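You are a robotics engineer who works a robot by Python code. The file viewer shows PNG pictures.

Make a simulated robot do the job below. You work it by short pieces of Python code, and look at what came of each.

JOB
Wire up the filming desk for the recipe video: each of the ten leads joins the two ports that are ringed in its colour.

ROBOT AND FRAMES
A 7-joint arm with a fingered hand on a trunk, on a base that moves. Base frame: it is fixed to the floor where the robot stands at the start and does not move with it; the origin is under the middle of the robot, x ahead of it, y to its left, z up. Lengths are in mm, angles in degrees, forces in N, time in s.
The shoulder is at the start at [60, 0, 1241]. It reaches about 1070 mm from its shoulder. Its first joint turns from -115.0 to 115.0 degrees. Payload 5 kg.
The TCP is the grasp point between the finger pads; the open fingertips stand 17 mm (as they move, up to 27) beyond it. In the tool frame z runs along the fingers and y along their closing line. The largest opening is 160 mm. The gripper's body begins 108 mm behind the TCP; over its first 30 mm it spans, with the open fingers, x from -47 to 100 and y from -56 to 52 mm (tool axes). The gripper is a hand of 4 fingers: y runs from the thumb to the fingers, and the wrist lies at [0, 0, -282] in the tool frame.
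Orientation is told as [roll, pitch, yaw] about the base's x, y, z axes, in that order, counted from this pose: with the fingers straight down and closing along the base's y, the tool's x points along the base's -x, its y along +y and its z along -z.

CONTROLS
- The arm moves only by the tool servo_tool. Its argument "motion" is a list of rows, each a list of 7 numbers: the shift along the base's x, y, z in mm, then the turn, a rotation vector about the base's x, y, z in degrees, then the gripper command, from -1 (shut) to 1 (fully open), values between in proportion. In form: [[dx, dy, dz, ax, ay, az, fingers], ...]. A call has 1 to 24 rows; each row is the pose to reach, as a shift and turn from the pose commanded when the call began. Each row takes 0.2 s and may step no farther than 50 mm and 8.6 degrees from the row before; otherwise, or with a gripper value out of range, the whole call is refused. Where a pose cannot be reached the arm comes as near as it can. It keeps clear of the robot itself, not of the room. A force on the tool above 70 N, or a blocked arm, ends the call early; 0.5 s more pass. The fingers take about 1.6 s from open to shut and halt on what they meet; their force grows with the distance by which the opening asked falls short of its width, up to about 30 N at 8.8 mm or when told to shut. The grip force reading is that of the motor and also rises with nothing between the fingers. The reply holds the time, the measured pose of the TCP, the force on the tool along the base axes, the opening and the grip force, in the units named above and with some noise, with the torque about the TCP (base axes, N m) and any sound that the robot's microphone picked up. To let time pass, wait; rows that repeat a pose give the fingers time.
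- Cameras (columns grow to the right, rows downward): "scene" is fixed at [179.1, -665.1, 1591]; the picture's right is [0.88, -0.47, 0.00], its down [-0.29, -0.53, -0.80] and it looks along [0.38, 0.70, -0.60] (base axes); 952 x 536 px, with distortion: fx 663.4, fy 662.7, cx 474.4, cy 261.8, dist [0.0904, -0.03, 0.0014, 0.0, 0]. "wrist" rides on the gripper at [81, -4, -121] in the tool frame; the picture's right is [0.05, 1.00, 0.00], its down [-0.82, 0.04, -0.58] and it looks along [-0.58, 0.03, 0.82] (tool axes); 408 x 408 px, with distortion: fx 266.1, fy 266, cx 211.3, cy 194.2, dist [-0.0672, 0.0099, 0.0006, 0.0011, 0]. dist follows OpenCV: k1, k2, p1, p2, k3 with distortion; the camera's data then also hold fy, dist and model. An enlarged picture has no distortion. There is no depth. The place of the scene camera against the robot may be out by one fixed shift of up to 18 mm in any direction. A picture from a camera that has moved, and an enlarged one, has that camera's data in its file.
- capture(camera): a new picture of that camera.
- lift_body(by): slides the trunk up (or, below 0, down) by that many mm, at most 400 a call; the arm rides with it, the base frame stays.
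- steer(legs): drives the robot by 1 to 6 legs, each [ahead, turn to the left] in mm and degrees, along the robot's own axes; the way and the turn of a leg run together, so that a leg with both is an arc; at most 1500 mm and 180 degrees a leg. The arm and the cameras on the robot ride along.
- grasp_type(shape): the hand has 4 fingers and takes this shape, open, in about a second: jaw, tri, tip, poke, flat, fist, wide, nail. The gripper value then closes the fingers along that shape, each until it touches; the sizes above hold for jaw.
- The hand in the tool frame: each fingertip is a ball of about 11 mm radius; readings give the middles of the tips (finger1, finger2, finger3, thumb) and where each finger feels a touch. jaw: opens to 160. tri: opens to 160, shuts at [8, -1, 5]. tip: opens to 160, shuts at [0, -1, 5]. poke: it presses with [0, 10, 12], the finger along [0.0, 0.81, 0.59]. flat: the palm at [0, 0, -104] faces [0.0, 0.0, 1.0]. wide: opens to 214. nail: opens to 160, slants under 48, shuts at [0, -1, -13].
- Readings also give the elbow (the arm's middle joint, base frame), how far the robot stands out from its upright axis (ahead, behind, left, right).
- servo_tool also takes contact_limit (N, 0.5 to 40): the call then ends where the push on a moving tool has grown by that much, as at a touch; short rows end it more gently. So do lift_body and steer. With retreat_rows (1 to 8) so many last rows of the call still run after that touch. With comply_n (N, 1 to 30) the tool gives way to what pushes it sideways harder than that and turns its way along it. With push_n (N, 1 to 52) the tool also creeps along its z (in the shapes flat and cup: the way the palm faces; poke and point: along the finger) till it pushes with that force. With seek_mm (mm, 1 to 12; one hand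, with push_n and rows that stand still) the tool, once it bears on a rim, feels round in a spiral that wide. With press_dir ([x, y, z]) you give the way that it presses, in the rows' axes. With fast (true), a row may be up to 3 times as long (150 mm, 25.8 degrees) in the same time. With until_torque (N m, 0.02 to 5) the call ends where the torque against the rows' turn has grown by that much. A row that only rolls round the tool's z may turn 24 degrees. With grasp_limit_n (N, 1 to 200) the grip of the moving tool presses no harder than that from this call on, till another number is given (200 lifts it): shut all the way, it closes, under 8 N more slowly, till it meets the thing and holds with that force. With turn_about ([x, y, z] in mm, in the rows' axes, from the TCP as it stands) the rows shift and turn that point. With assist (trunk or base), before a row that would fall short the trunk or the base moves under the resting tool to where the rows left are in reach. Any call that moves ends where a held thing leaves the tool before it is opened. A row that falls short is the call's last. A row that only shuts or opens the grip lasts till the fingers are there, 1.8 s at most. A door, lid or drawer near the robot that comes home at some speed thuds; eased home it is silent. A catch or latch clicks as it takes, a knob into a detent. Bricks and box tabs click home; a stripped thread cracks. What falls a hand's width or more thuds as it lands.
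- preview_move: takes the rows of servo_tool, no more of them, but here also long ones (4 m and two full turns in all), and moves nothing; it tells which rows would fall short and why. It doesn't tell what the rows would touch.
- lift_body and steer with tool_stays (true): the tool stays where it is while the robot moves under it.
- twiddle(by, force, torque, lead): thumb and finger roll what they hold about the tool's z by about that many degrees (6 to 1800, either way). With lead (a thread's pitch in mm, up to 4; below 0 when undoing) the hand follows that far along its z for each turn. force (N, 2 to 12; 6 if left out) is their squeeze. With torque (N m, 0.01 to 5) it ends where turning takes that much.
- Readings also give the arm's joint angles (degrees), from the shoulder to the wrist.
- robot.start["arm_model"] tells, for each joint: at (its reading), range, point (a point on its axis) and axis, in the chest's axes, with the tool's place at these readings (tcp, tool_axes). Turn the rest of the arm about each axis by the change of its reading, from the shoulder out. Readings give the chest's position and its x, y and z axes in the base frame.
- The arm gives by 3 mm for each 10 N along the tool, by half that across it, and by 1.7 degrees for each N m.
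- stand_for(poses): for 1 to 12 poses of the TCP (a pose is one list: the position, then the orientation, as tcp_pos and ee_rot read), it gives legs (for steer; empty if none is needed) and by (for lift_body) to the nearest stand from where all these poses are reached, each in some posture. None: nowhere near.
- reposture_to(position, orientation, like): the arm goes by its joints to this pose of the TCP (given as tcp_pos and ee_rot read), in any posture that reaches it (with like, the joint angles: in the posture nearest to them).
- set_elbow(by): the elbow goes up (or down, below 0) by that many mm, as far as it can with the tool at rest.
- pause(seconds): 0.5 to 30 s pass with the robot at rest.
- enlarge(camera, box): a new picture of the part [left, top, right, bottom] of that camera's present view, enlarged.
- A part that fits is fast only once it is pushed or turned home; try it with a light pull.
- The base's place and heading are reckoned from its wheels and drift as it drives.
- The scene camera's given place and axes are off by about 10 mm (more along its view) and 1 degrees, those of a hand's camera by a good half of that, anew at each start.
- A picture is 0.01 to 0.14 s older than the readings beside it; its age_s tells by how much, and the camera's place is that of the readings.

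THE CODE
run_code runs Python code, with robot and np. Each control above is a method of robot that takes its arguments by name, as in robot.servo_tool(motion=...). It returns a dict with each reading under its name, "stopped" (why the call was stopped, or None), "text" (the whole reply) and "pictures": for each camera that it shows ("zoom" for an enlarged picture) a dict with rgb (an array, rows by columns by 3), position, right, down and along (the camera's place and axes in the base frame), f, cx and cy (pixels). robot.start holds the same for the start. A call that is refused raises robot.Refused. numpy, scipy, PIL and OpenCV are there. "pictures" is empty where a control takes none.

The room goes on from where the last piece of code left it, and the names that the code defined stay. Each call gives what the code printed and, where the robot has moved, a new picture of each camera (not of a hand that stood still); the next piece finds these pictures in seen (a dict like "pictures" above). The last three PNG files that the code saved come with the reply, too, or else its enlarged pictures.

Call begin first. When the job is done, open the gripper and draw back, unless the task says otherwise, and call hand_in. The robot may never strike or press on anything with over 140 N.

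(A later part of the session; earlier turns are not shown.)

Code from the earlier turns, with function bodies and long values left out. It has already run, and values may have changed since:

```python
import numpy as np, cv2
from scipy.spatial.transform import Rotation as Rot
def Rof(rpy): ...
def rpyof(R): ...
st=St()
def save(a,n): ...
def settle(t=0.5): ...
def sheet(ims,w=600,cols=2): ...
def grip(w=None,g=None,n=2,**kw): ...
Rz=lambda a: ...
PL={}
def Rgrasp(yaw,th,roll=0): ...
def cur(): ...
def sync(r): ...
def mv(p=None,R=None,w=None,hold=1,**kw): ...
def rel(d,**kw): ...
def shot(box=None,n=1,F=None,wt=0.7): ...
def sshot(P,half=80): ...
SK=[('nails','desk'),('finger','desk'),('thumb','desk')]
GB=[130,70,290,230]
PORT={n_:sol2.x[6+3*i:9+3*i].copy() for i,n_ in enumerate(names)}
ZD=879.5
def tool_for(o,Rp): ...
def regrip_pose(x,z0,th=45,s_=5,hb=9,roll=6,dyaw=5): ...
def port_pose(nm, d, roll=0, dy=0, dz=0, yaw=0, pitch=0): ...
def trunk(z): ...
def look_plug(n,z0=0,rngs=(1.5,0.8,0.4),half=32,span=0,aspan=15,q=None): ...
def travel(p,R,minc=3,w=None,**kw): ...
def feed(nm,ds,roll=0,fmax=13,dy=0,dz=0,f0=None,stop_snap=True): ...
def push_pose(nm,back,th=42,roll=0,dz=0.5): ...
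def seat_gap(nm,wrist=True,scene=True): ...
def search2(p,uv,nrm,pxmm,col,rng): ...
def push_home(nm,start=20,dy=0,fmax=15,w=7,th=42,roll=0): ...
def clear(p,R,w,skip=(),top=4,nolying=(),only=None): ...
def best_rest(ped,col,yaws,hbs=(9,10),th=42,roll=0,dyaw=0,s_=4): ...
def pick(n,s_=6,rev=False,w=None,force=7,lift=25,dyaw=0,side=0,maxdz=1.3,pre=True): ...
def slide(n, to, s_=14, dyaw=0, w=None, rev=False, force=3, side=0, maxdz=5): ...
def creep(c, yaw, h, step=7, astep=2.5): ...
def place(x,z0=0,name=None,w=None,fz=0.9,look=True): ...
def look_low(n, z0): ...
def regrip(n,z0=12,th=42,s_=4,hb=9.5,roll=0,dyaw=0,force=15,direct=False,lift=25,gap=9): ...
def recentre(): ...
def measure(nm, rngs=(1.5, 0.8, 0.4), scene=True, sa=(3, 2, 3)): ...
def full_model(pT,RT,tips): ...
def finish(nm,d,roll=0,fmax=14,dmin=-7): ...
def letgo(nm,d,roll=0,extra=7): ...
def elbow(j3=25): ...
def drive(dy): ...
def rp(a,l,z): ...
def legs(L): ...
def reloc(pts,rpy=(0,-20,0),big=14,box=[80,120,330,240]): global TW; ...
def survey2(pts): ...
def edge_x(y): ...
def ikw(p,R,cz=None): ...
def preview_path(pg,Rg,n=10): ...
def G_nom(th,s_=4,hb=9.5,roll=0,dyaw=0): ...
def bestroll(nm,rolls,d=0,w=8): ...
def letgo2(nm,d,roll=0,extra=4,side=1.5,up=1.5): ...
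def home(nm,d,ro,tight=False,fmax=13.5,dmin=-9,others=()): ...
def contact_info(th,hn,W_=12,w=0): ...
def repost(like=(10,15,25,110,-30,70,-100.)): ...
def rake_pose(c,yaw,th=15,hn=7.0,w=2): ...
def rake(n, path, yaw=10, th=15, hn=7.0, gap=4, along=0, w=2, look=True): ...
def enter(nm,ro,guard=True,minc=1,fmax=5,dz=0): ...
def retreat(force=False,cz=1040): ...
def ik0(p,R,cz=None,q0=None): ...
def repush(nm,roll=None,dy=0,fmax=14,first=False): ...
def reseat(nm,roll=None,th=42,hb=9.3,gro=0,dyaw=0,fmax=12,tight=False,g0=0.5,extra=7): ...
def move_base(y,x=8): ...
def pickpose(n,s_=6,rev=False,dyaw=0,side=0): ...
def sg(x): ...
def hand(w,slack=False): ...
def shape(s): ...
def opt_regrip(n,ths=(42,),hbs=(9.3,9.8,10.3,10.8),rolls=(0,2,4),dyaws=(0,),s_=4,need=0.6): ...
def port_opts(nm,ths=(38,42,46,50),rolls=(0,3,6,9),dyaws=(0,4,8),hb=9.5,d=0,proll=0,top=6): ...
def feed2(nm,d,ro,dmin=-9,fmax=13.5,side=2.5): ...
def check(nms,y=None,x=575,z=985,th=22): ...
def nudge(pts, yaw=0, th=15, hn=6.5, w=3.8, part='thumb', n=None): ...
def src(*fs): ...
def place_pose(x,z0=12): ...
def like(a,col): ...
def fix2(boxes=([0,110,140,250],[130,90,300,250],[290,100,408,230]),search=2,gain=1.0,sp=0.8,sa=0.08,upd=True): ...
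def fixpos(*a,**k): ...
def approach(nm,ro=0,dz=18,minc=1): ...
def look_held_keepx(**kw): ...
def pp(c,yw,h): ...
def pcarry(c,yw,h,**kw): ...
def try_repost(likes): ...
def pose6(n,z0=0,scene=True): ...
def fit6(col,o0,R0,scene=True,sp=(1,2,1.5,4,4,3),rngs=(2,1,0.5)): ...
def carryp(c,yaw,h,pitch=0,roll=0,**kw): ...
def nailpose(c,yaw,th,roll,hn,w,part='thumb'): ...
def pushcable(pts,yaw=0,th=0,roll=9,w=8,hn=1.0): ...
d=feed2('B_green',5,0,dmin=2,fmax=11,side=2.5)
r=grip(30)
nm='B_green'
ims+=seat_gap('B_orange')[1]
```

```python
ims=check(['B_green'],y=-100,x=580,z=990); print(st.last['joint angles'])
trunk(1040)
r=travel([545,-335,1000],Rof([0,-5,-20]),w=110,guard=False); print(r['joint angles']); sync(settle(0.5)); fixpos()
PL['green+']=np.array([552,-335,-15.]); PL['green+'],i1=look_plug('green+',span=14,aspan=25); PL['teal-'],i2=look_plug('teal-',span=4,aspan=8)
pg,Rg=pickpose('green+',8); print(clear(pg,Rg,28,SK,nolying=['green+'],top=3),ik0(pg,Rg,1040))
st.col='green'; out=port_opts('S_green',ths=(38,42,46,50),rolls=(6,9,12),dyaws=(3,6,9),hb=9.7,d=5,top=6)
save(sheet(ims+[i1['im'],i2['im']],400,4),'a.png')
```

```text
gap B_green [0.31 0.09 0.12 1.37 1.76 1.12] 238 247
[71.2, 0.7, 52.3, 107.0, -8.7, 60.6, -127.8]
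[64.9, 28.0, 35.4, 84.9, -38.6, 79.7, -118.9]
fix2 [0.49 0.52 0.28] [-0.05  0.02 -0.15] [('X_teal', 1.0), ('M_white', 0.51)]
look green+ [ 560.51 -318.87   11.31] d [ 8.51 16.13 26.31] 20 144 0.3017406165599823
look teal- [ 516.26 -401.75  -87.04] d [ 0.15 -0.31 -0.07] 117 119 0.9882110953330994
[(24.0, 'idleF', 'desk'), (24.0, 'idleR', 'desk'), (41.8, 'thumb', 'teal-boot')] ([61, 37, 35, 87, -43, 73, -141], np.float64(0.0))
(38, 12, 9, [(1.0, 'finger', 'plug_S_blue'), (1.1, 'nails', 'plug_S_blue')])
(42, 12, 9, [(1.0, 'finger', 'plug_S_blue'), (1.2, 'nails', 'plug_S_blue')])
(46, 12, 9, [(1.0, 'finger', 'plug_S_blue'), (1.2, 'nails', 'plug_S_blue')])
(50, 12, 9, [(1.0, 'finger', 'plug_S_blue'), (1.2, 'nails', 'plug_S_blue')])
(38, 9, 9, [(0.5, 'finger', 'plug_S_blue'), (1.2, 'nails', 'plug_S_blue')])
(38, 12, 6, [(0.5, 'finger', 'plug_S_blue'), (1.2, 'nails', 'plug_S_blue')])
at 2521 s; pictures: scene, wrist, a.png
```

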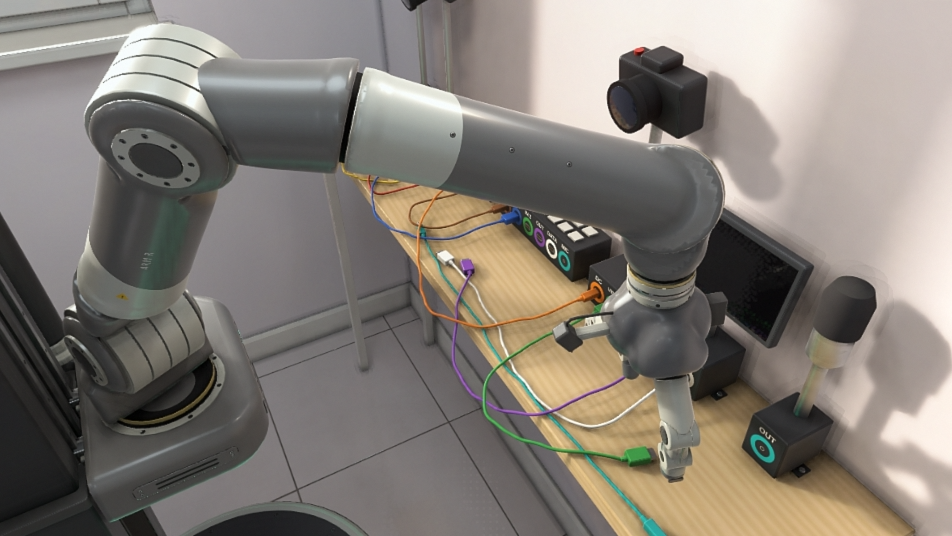

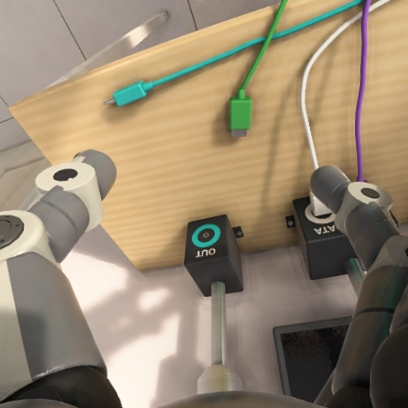

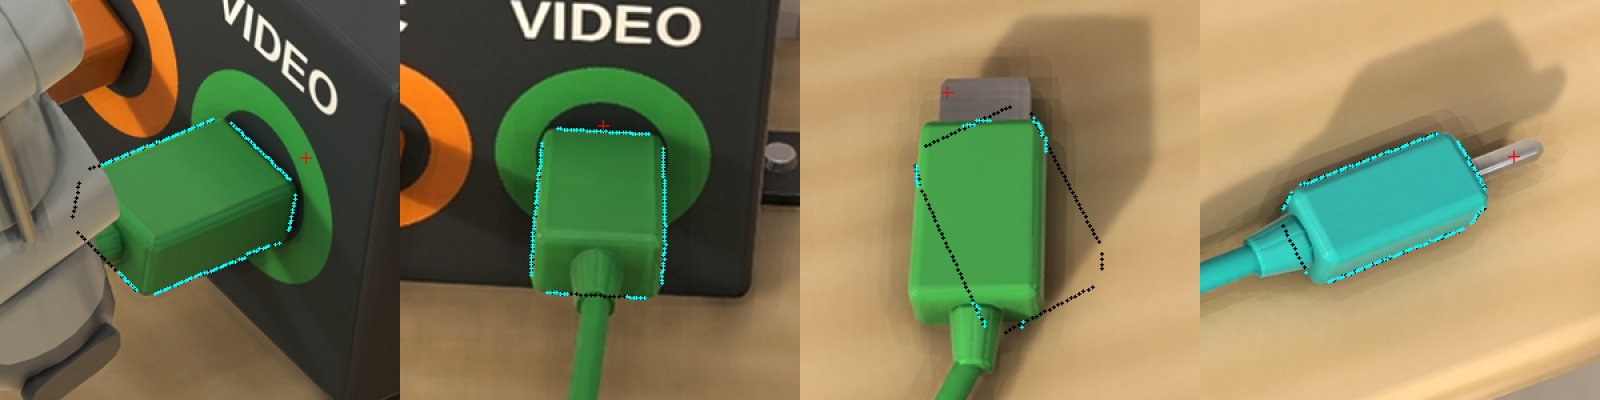

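```python
PL['green+']=np.array([557,-315,-15.]); PL['green+'],i1=look_plug('green+',span=8,aspan=15)
assert i1['inl']>0.7*i1['tot']
pg,Rg=pickpose('green+',8); print(clear(pg,Rg,28,SK,nolying=['green+'],top=3),ik0(pg,Rg,1040))
r=grip(28); st.w=28; settle(0.8)
r=travel(pg+[-5,0,55],Rg,guard=False); print(r['joint angles'])
ims=pick('green+',s_=8,w=28,lift=28)
r=creep([540,-360],-45,42); r=creep([520,-405],-65,38); print(r['joint angles'])
out=best_rest('teal-','green',[-75,-70,-65,-60,-55],hbs=(9.8,),roll=9,dyaw=8)
for o_ in out[:6]: print(np.round(o_[0],1),o_[1:5],o_[5].round(1),o_[6],clear(*regrip_pose(o_[5],12,42,4,9.8,9,8),28,top=2))
save(sheet(ims+[shot(GB)['rgb']],400,4),'a.png')
```

```text
look green+ [ 561.12 -314.79  -15.18] d [ 4.12  0.21 -0.18] 136 144 0.9770594835281372
[(16.8, 'idleF', 'boot_M_purple'), (24.0, 'idleF', 'desk'), (24.0, 'idleR', 'desk')] ([61, 36, 35, 88, -43, 73, -114], np.float64(0.0))
[61.0, 32.6, 34.3, 85.5, -41.9, 80.4, -120.1]
[(16.8, 'idleF', 'boot_M_purple'), (24.0, 'idleF', 'desk')]
look green+ [ 562.17 -314.56  -15.72] d [ 1.05  0.23 -0.54] 133 137 0.9795047640800476
down 0.4 w 27.8 gf 0.0 F [0.62, 0.71, 1.81] tips [0.0, 25.2, 6.2] [0.2, -25.6, 3.6] [29.6, 121.6, -12.8] touch [None, None, None, [4.6, -28.3, 18.8]] 
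shut w 14.4 gf 6.9 F [-0.1, -0.46, 2.06] tips [-0.9, 16.4, 5.1] [0.1, -20.7, 3.8] [29.8, 106.6, -0.6] touch [None, [0.0, 7.8, 6.2], None, [1.2, -13.7, 9.5]] 
lifted w 14.3 7.2 [-0.31, 0.44, 0.05]
held d [-0.42 -0.55 -0.25] [1.96 0.75 1.28] 79 84 sd [0.1 0.7 1.2 1.2 0.4]
creep [540, -360] w 14.3 6.9 [-0.3, -0.3, -0.2]
creep [520, -405] w 14.3 6.5 [-0.2, 0.0, 0.2]
[60.1, 36.0, 22.5, 79.8, -36.6, 79.4, -81.2]
6.8 (-60, 9.8, -3, np.float64(0.0)) [ 514.8 -399.2  -60. ] (6.8, 'thumb', 'teal-') [(1.1, 'nails', 'desk'), (6.0, 'thumb', 'desk')]
6.6 (-65, 9.8, -3, np.float64(0.0)) [ 515. -399.  -65.] (6.6, 'thumb', 'teal-') [(1.1, 'nails', 'desk'), (6.0, 'thumb', 'desk')]
6.3 (-70, 9.8, -3, np.float64(0.0)) [ 515.2 -398.9  -70. ] (6.3, 'thumb', 'teal-') [(1.1, 'nails', 'desk'), (6.0, 'thumb', 'desk')]
6.1 (-65, 9.8, -1.5, np.float64(0.0)) [ 515.6 -400.4  -65. ] (6.1, 'thumb', 'teal-') [(1.1, 'nails', 'desk'), (6.0, 'thumb', 'desk')]
6.1 (-60, 9.8, -1.5, np.float64(0.0)) [ 515.5 -400.4  -60. ] (6.1, 'thumb', 'teal-') [(1.1, 'nails', 'desk'), (6.0, 'thumb', 'desk')]
6.0 (-55, 9.8, -1.5, np.float64(0.0)) [ 515.4 -400.5  -55. ] (6.0, 'thumb', 'teal-') [(1.1, 'nails', 'desk'), (6.0, 'thumb', 'desk')]
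at 2539 s; pictures: scene, wrist, a.png
```

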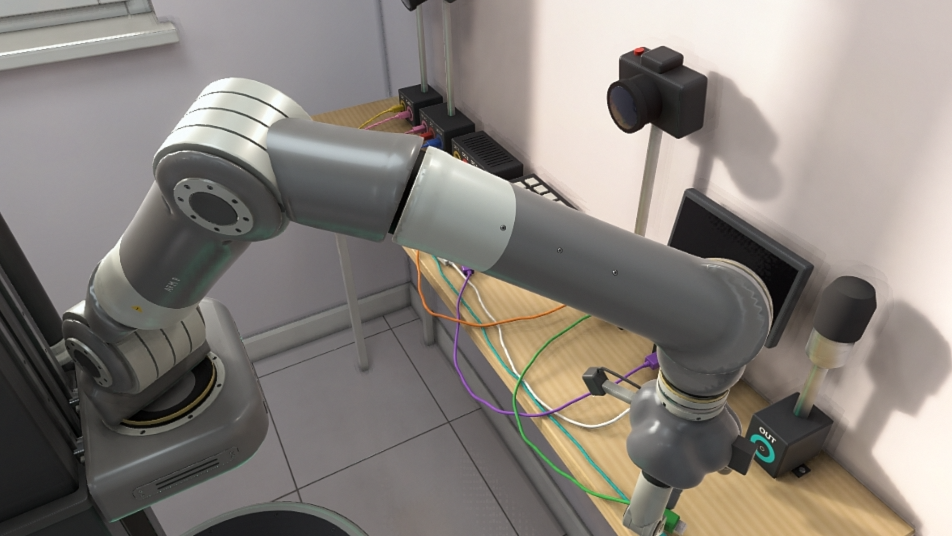

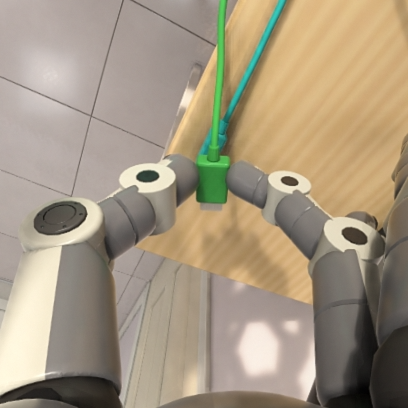

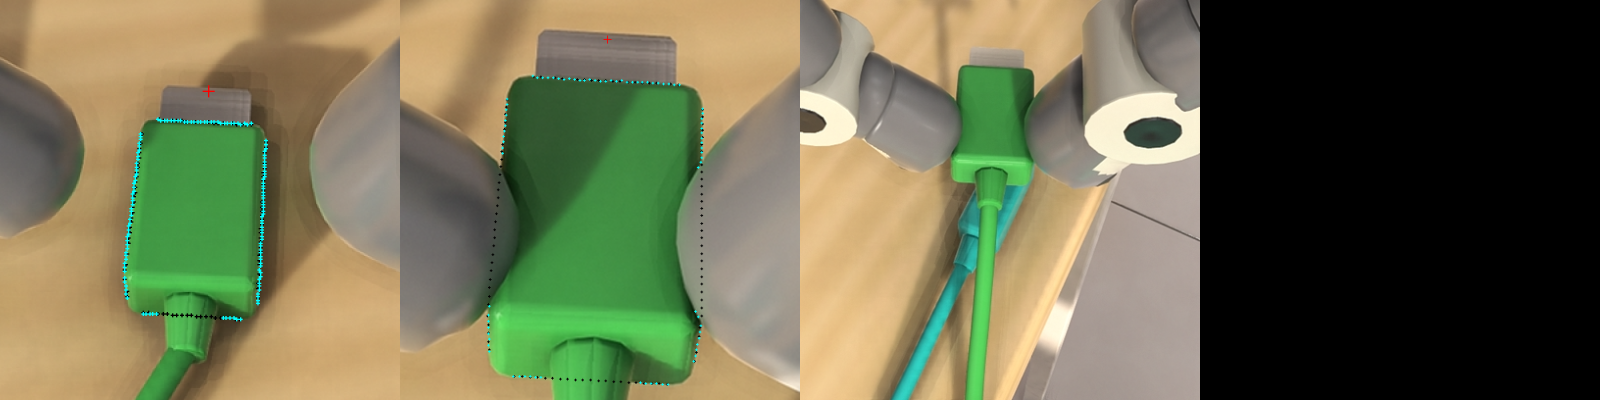

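```python
x=np.array([516.0,-401.0,-64]); r=creep(x[:2],x[2],33); sync(settle(0.5))
ims=place(x,12,name='green+'); settle(1.5)
x0=PL['green+']; o6,Rp6=np.array([x0[0],x0[1],ZD+18])+Rz(x0[2])@[14,0,0],Rz(x0[2])
o6,Rp6,im=fit6('green',o6,Rp6,scene=False,sp=(2,2,0.7,5,8,6),rngs=(2.5,1.5,0.8,0.4))
print((o6-Rp6@[14,0,0]-[0,0,ZD]).round(1),Rot.from_matrix(Rp6).as_euler('ZYX',degrees=True).round(1))
save(sheet(ims+im+[shot(GB)['rgb']],400,4),'a.png')
```

```text
creep [ 516. -401.] w 14.3 7.4 [-0.5, 0.1, -0.6]
held d [-0.06  0.02 -0.11] [ 0.49 -0.77 -0.17] 79 83 sd [0.1 0.7 1.1 1.3 0.4]
set down at -1.0 [-0.11, 0.26, 1.15]
look green+ [ 515.39 -400.94  -63.23] d [-0.61  0.06  0.77] 113 134 0.9698362350463867
fit6 [ 0.5 -0.  -0.9 -0.  -0.3 -2. ] [(135, 135)] 135
[ 515.6 -401.4   17.1] [-63.2  -2.   -0.3]
at 2550 s; pictures: scene, wrist, a.png
```

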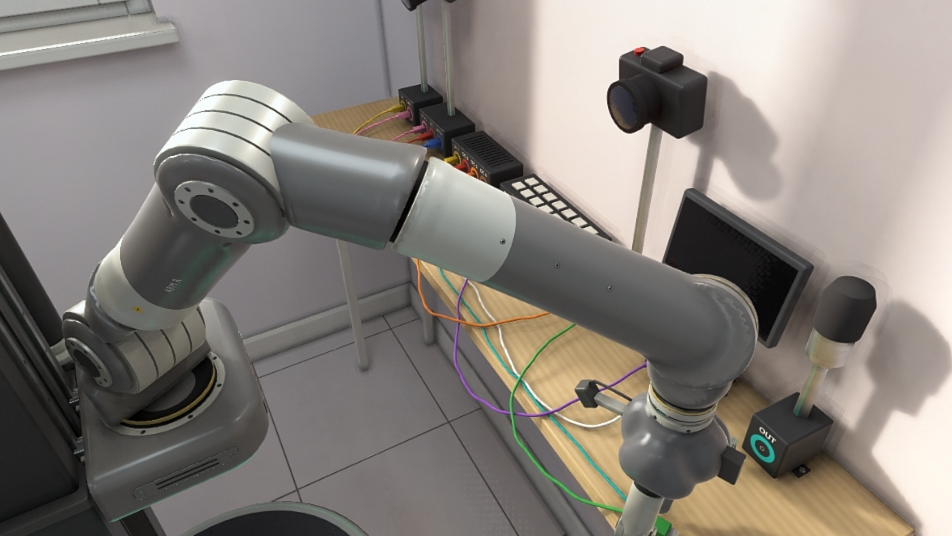

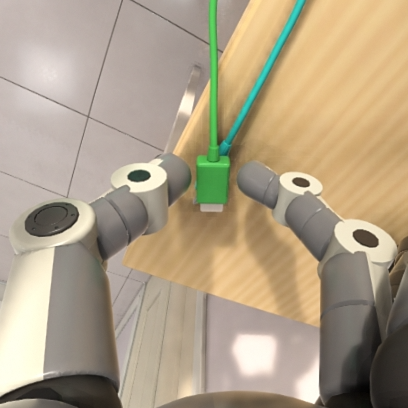

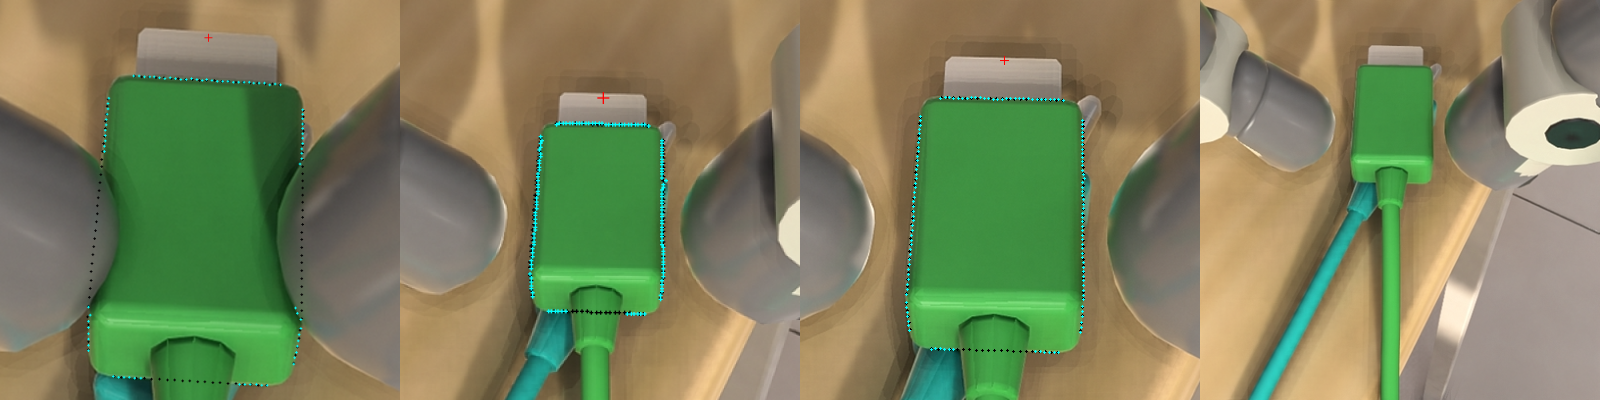

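```python
r=grip(28); st.w=28; r=rel([0,0,32],step=8); r=mv(cur()[0]+[-5,10,8],Rgrasp(-58,20,4),step=8); trunk(965); sync(settle(0.5))
print(clear(*regrip_pose(PL['green+'],12,42,3.5,10,9,8),28,nolying=['green+'],top=3))
ims=regrip('green+',12,th=42,s_=3.5,hb=10,roll=9,dyaw=8,force=14,direct=False)
save(sheet(ims+[shot(GB)['rgb']],400,3),'a.png'); print(st.last['joint angles'],st.last['grip_width'],st.last['finger_force'])
```

```text
[(1.3, 'nails', 'desk'), (6.2, 'thumb', 'desk'), (10.5, 'thumb', 'teal-')]
[(10.5, 'thumb', 'teal-'), (11.0, 'finger', 'teal-'), (11.8, 'finger', 'teal-boot')]
look green+ [ 514.76 -400.2   -62.64] d [-0.63  0.75  0.6 ] 85 123 0.9304403066635132
low green+ [ 0.17  0.06  0.02 -0.25 -0.05  0.13] 72 98
at plug [-0.09, 0.1, -0.4] None [63.6, 9.2, 19.4, 123.1, -22.1, 6.1, -56.9]
low green+ [ 0.16 -0.55  0.38 -0.1  -0.14  0.18] 54 103
shut w 14.0 gf 14.2 F [0.24, 0.15, -0.21] tips [0.3, 18.4, 6.2] [-0.4, -18.7, 4.1] [29.6, 98.5, 3.2] touch [None, [-0.2, 10.3, 4.7], None, [0.1, -9.4, 5.7]] 
held d [-0.16  2.48  0.4 ] [2.6  0.52 1.61] 41 56 sd [0.4 0.3 1.1 0.6 0.8]
[71.7, 7.2, 27.6, 121.4, -16.6, 10.5, -64.8] 14.0 14.0
at 2565 s; pictures: scene, wrist, a.png
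```

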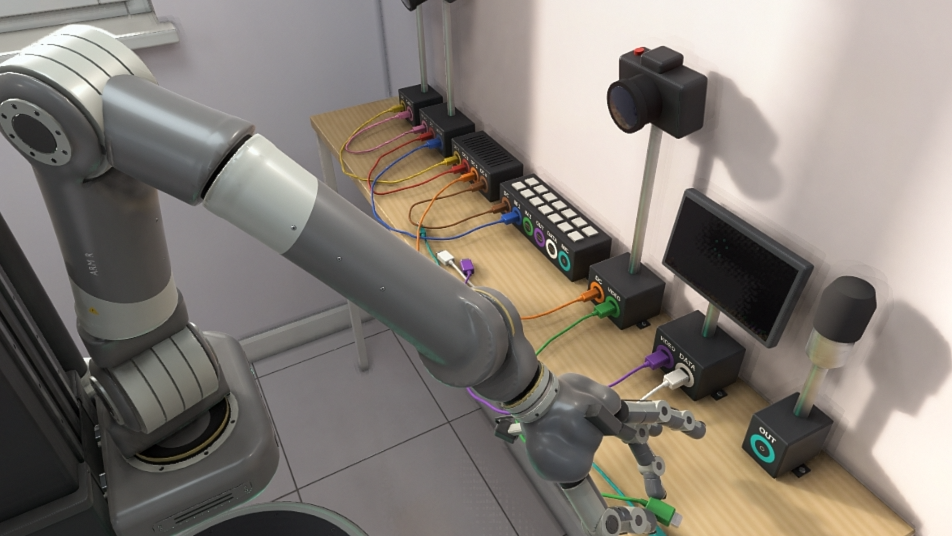

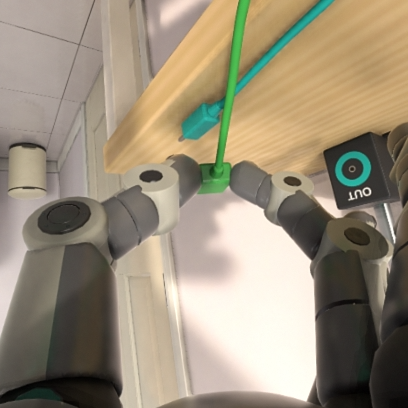

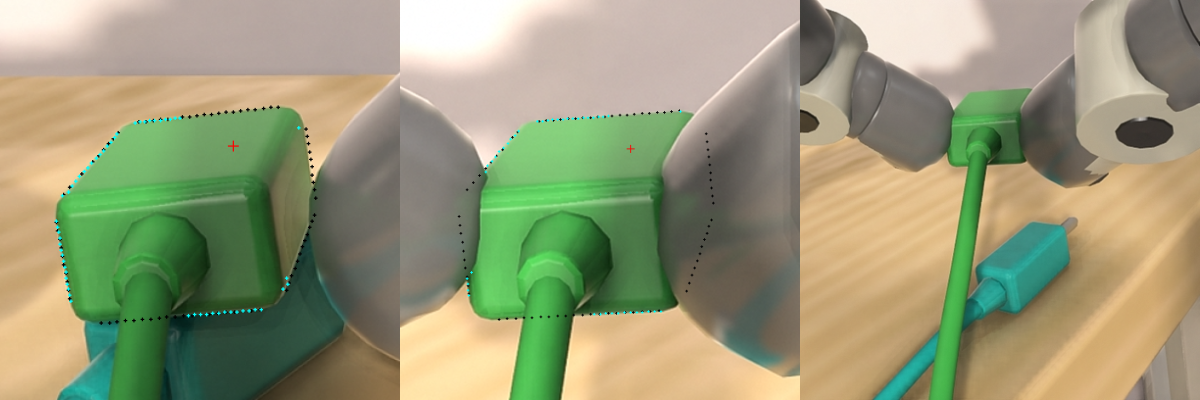

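```python
_like3=like
def like(a,col):
    if col=='green':
        a=np.asarray(a,float); s=a.sum(-1)+8; gr=(a[...,1]-a[...,0])/s; gb=(a[...,1]-a[...,2])/s
        return sg((gr-0.035)/0.01)*sg((gb-0.06)/0.012)*sg((a.max(-1)-35)/5)
    return _like3(a,col)
r=carryp([545,-370],-52,110,15,step=10); trunk(1040)
r=carryp([585,-270],-30,190,15,step=12); r=carryp([600,-140],-12,230,15,step=12)
ims=[robot.capture(camera='scene')['pictures']['scene']['rgb']]
r=carryp([605,-10],0,210,15,step=12)
save(ims[0],'a.png')
```

```text
[545, -370] -52 110 [77.3, 10.3, 36.9, 101.4, -13.2, 48.6, -93.3] 14.0
[585, -270] -30 190 [82.5, 8.8, 48.4, 102.9, -4.9, 53.1, -115.4] 14.0
[600, -140] -12 230 [80.4, 0.6, 52.3, 103.7, 4.2, 63.4, -133.2] 14.0
[605, -10] 0 210 [76.4, -4.6, 58.5, 109.8, 11.3, 60.9, -137.3] 14.0
at 2577 s; pictures: scene, wrist, a.png
```

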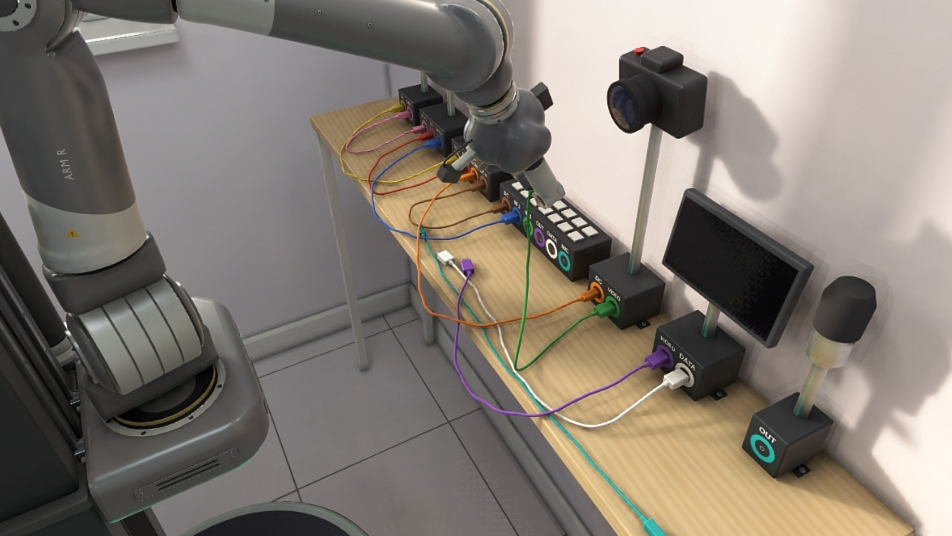

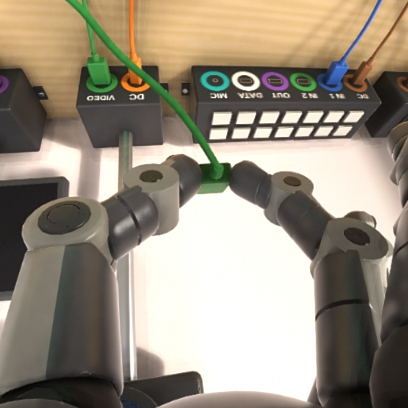

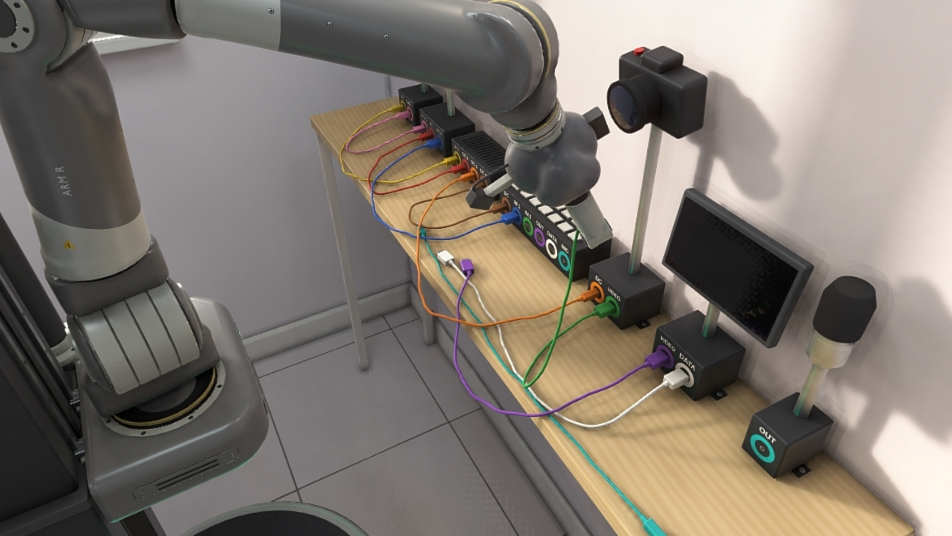

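```python
ims=[]
r=carryp([612,90],0,160,15,step=10); ims.append(sshot(np.array([560,-30,ZD+30]),130)['rgb'])
r=carryp([612,150],0,105,12,step=10); ims.append(sshot(np.array([560,-30,ZD+30]),130)['rgb'])
save(sheet(ims,700,2),'a.png')
```

```text
[612, 90] 0 160 [73.7, -2.9, 71.2, 115.8, 9.7, 46.4, -118.1] 14.0
[612, 150] 0 105 [61.1, 5.6, 71.3, 122.5, -4.7, 28.1, -91.5] 14.0
at 2583 s; pictures: scene, wrist, a.png
```

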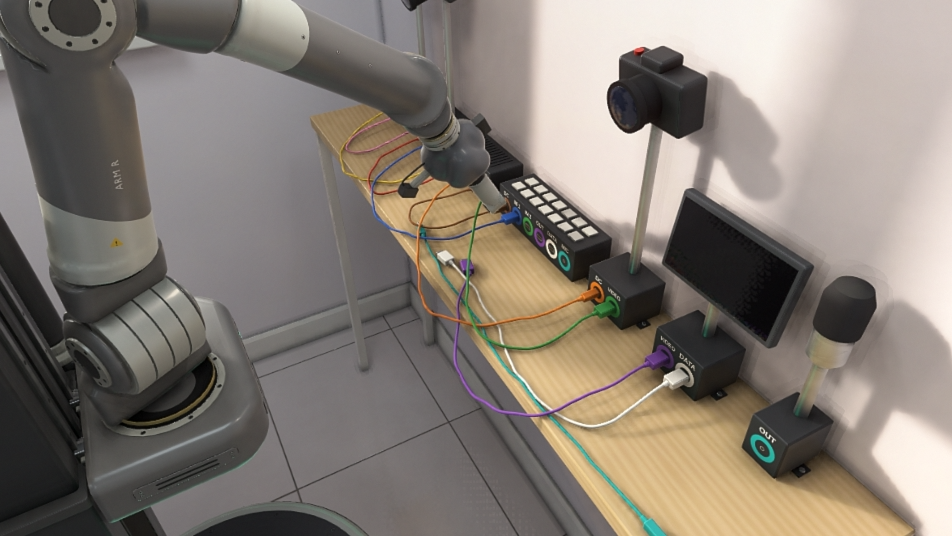

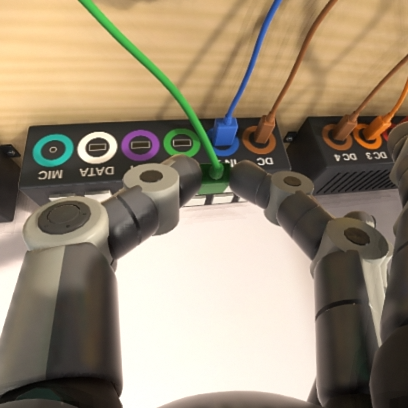

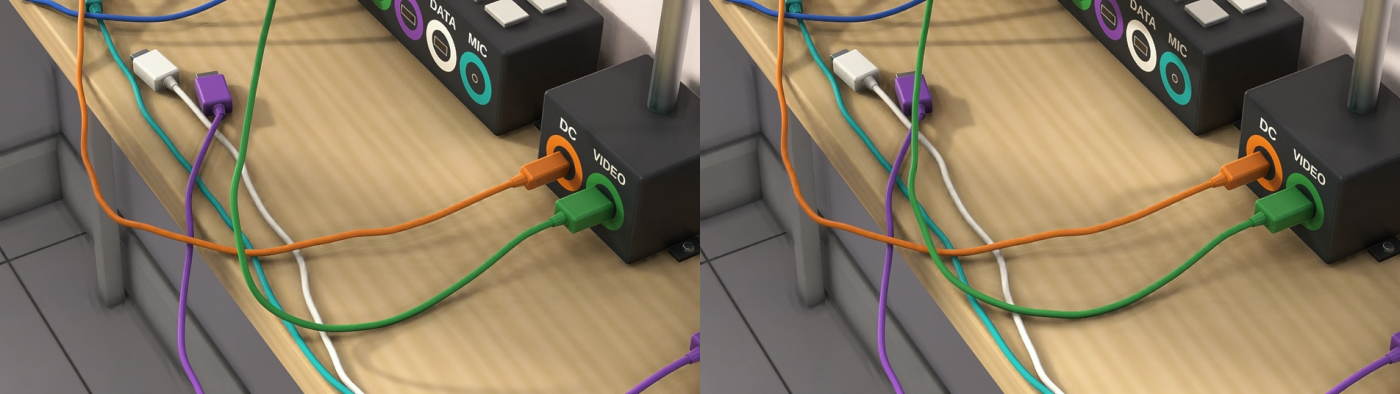

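```python
trunk(950); sync(settle(0.5)); r=carryp([615,143],0,64,0,step=8); sync(settle(0.5))
recentre(); ims=measure('S_green',rngs=(2,1.2,0.8,0.4),sa=(4,3,4)); ims+=measure('S_green')
for d in (13,9,7,5,3): print(d,clear(*tool_for(*port_pose('S_green',d,0)),14,top=3))
print(rpyof(cur()[1]))
save(sheet(ims,380,5),'a.png')
```

```text
[615, 143] 0 64 [50.5, -9.7, 54.0, 128.6, 39.6, 22.2, -129.6] 13.5
recentre 0.7
fix2 [ 0.27 -0.31 -0.64] [-0.13  0.21 -0.07] [('S_white', 0.96), ('S_teal', 1.0), ('S_brown', 0.64), ('S_green', 0.39), ('S_purple', 0.42), ('P_brown', 0.78)]
scene [-0.69  0.03  0.29] 4
measure [-0.03 -0.29  0.06  0.08 -0.07  0.04] [(56, 56), (61, 67)] 112 sd [0.1 0.2 0.1 0.7 0.4 0.6]
fix2 [-0.01  0.   -0.01] [-0.06  0.1  -0.03] [('S_white', 0.96), ('S_teal', 1.0), ('S_brown', 0.64), ('S_green', 0.39), ('S_purple', 0.42), ('P_brown', 0.78)]
scene [-0.7   0.01  0.27] 4
measure [ 0.04 -0.01 -0.    0.14  0.06  0.27] [(55, 55), (61, 68)] 115 sd [0.1 0.2 0.1 0.6 0.4 0.6]
13 [(4.7, 'nails', 'plug_S_blue'), (5.3, 'finger', 'boot_S_blue'), (6.9, 'finger', 'plug_S_blue')]
9 [(3.9, 'finger', 'plug_S_blue'), (4.1, 'nails', 'plug_S_blue'), (4.7, 'finger', 'boot_S_blue')]
7 [(2.6, 'finger', 'plug_S_blue'), (4.1, 'nails', 'plug_S_blue'), (4.6, 'finger', 'boot_S_blue')]
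5 [(1.3, 'finger', 'plug_S_blue'), (4.0, 'nails', 'plug_S_blue'), (4.6, 'finger', 'boot_S_blue')]
3 [(0.1, 'finger', 'plug_S_blue'), (4.0, 'nails', 'plug_S_blue'), (4.6, 'finger', 'boot_S_blue')]
[ 11.44 -41.69  -0.98]
at 2588 s; pictures: scene, wrist, a.png
```

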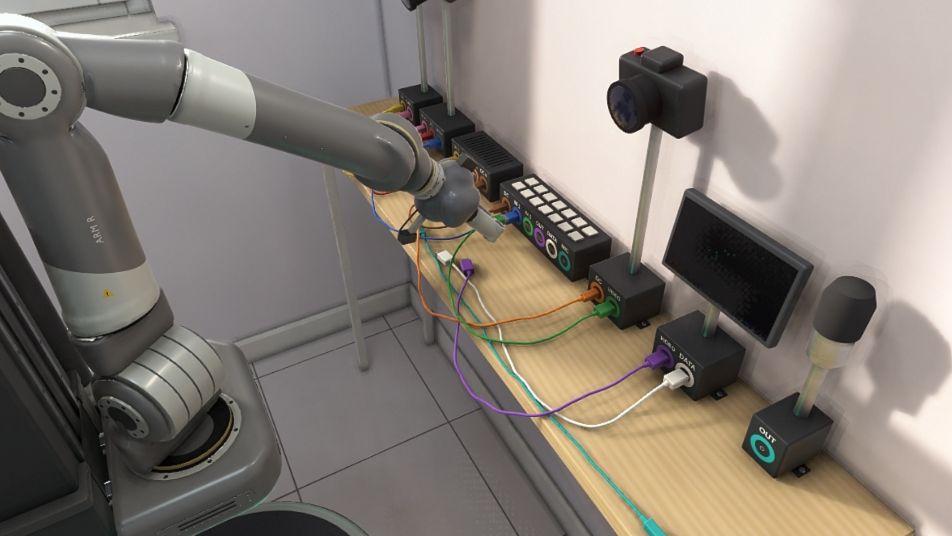

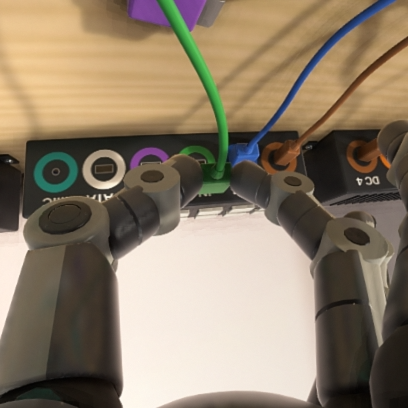

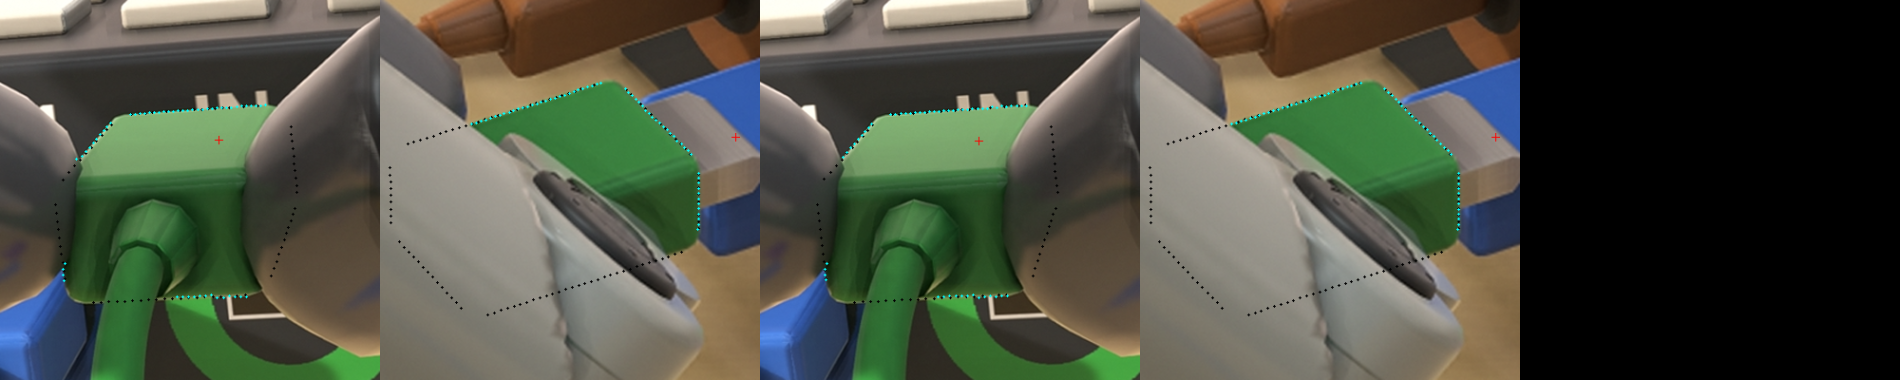

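```python
print(preview_path(*tool_for(*port_pose('S_green',0,0))))
ims=approach('S_green',0)
d=feed('S_green',[9.5,8,6.5,5],0,fmax=5)
save(sheet(ims+[sshot(PORT['S_green'],9)['rgb']],450,3),'a.png'); print(d,st.last['joint angles'])
```

```text
every row is in reach
fix2 [-0.45  1.25  0.75] [ 0.08 -0.11 -0.01] [('S_white', 0.65), ('S_teal', 0.93), ('P_brown', 0.45)]
fix2 [ 0.28 -0.66 -0.76] [ 0.11 -0.04  0.04] [('S_white', 0.37), ('S_teal', 0.66), ('S_green', 0.42)]
fix2 [-0.18  0.03  0.31] [0.09 0.05 0.02] [('S_white', 0.42), ('S_teal', 0.71), ('S_green', 0.4)]
scene [-0.37 -0.24  0.45] 4
measure [ 0.15  0.12 -0.22  0.05 -0.35  0.24] [(53, 54), (45, 63)] 89 sd [0.1 0.2 0.1 0.7 0.3 0.6]
fix2 [ 0.69 -0.05 -0.05] [-0.19 -0.13  0.24] [('S_white', 0.43), ('S_teal', 0.74), ('S_green', 0.38)]
[45.8, 4.7, 54.4, 125.0, 5.5, 11.3, -96.2] [-0.43, 0.25, -0.47]
9.5 [-0.4  0.1 -0.1] w 13.4 gf 13.9 idle False False [94.7, 5.1]
8 [-0.8 -0.1  0.1] w 13.4 gf 14.1 idle False False [94.7, 5.1]
6.5 [-3.  -0.2  0.2] w 13.5 gf 13.7 idle False False [94.7, 5.1]
5 [-4.7 -0.   0.8] w 13.1 gf 13.7 idle False False [94.7, 5.1]
5 [42.5, 5.6, 51.2, 123.8, 1.4, 12.4, -92.4]
at 2596 s; pictures: scene, wrist, a.png
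```

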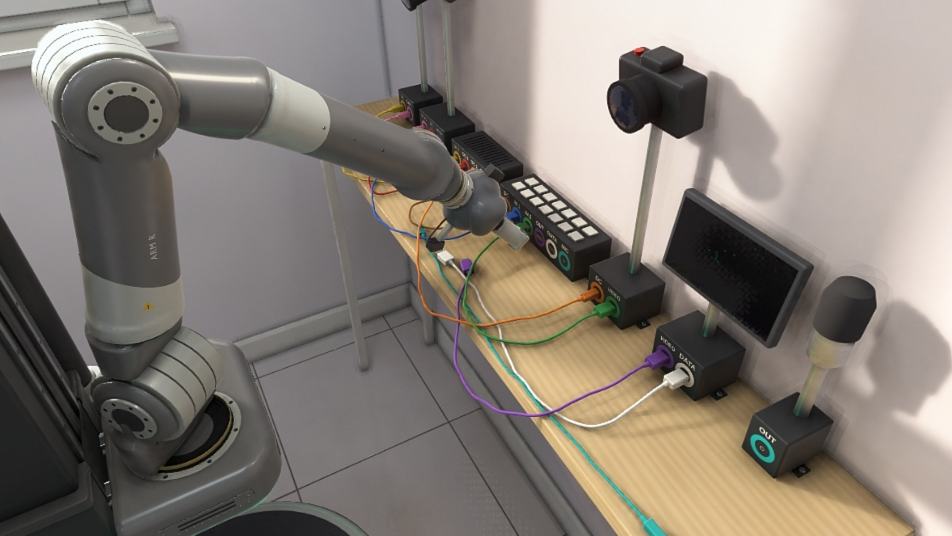

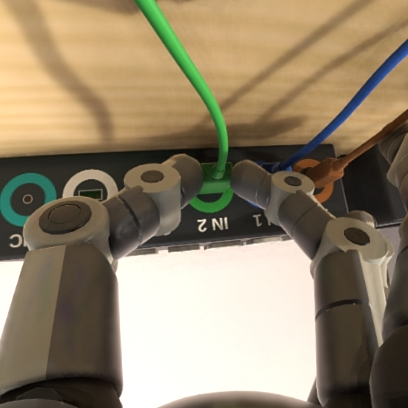

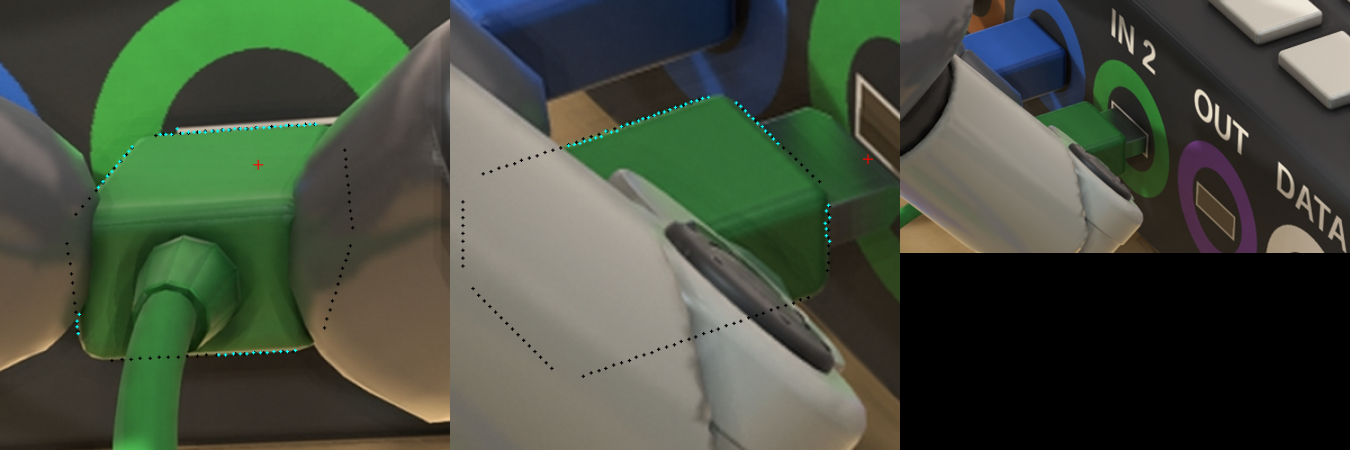

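```python
d=feed2('S_green',5,0,dmin=2,fmax=11,side=2.5)
z=sshot(PORT['S_green'],30)
save(sheet([z['rgb'],shot(GB)['rgb']],600,2),'a.png')
```

```text
feed 4:-6/-0.0/0.4 3:-8/-0.9/1.2 2:-9/-1.3/1.4 w 13.1 14.0 None [None, [-0.7, 13.6, 5.8], None, [-0.1, -9.2, 5.9]]
at 2598 s; pictures: scene, wrist, a.png
```

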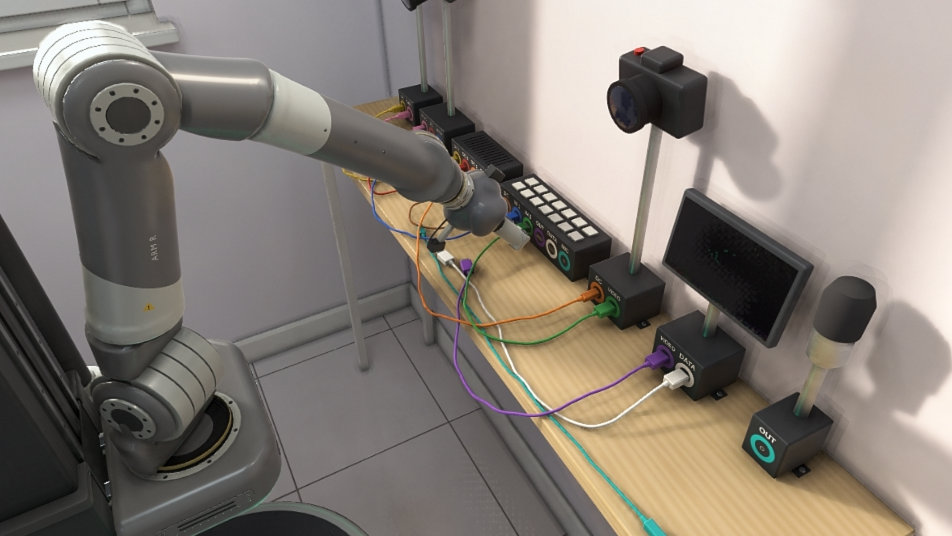

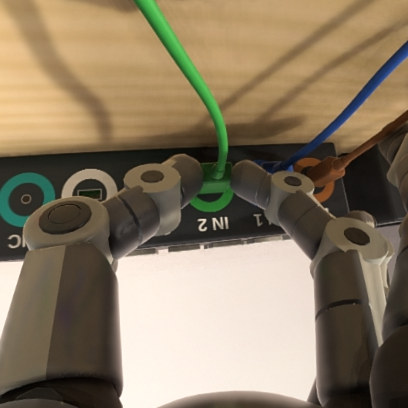

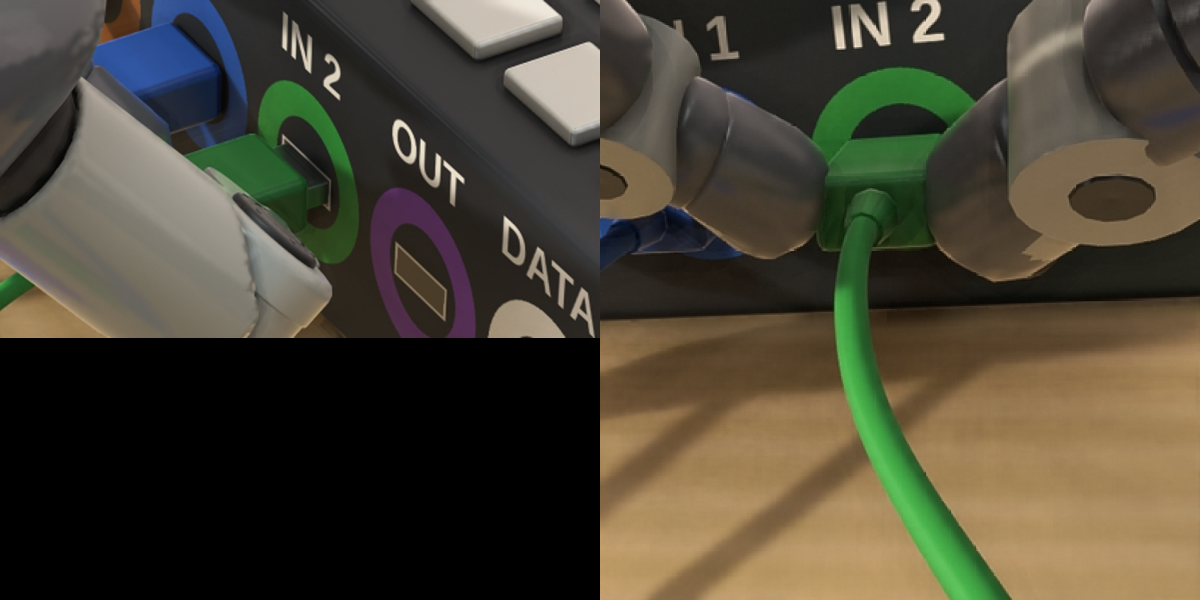

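```python
d=feed2('S_green',2,0,dmin=-1,fmax=11.5,side=2.6)
z=sshot(PORT['S_green'],30)
save(sheet([z['rgb'],shot(GB)['rgb']],600,2),'a.png'); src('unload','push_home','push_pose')
```

```text
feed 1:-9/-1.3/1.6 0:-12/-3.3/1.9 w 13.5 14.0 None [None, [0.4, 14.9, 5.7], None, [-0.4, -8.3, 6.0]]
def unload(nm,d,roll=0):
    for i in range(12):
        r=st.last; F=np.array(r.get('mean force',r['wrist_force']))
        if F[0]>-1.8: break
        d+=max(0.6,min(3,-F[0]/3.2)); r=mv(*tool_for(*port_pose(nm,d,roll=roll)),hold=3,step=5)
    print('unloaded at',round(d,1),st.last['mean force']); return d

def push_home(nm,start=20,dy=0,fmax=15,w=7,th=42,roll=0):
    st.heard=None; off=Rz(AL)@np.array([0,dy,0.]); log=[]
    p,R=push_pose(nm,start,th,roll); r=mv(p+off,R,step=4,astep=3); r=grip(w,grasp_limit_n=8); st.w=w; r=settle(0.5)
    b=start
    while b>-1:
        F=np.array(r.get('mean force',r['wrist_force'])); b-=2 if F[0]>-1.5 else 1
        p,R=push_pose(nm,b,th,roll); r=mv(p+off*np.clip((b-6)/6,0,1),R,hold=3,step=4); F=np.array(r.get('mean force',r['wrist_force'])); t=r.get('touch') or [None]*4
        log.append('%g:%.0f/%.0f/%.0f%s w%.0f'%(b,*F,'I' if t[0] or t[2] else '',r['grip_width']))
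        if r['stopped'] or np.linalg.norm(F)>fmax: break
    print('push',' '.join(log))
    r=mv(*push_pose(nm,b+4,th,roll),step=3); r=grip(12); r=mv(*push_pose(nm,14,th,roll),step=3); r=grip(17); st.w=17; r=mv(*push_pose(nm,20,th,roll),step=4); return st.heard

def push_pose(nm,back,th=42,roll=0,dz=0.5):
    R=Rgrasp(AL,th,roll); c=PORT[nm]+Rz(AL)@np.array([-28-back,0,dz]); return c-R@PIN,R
at 2600 s; pictures: scene, wrist, a.png
```

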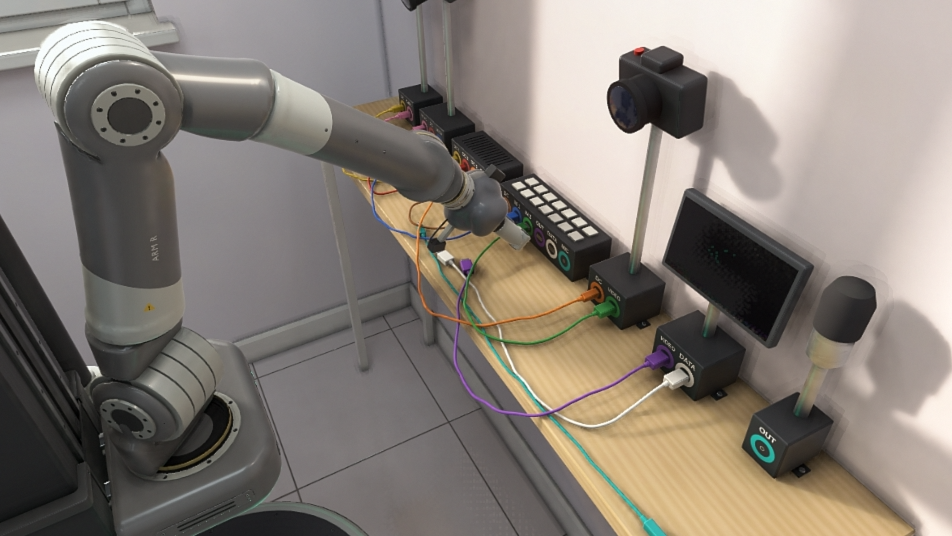

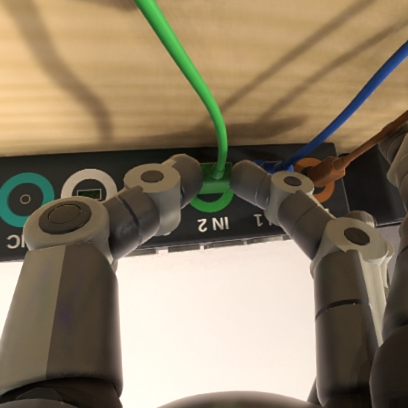

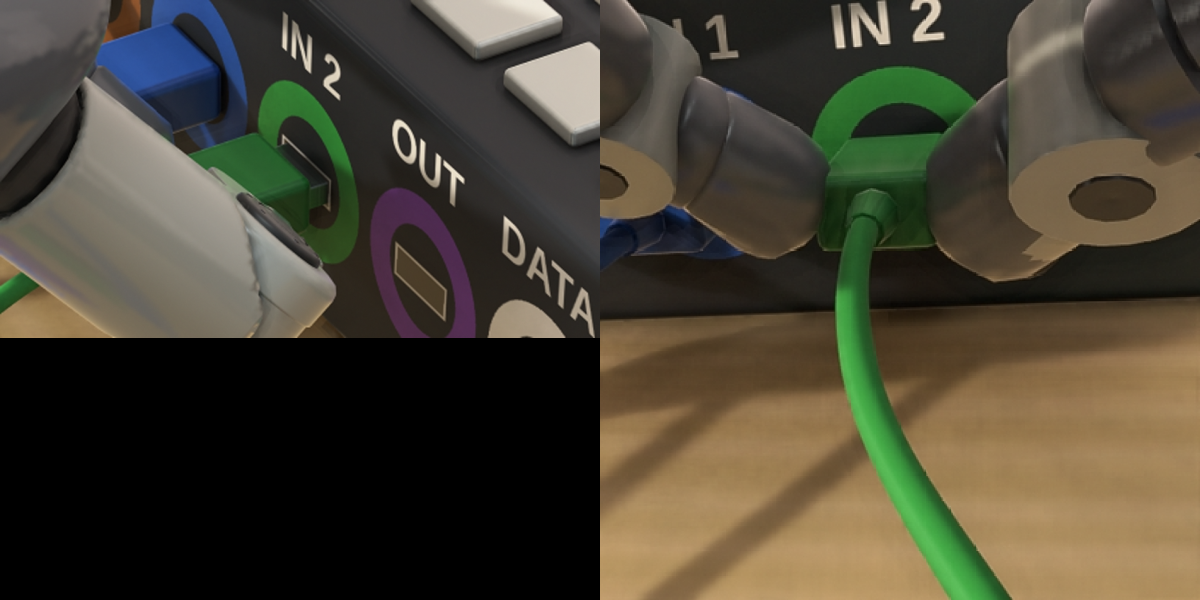

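```python
letgo2('S_green',d,0,extra=3,side=-2.0)
r=rel([-8,0,18]); r=grip(30); st.w=30
x,ims=seat_gap('S_green'); ims+=seat_gap('S_blue')[1]
save(sheet(ims,330,4),'a.png')
```

```text
unloaded at 4.4 [-1.62, -1.06, 0.34]
open [-1.75, -1.71, 0.13] [None, [-2.0, 29.2, 8.9], None, None] 21.9
gap S_green [ 4.83 -0.49  0.1   0.15 -0.5   2.77] 189 207
gap S_blue [ 0.04  0.1   0.16  0.48 -0.72 -0.68] 167 216
at 2608 s; pictures: scene, wrist, a.png
```

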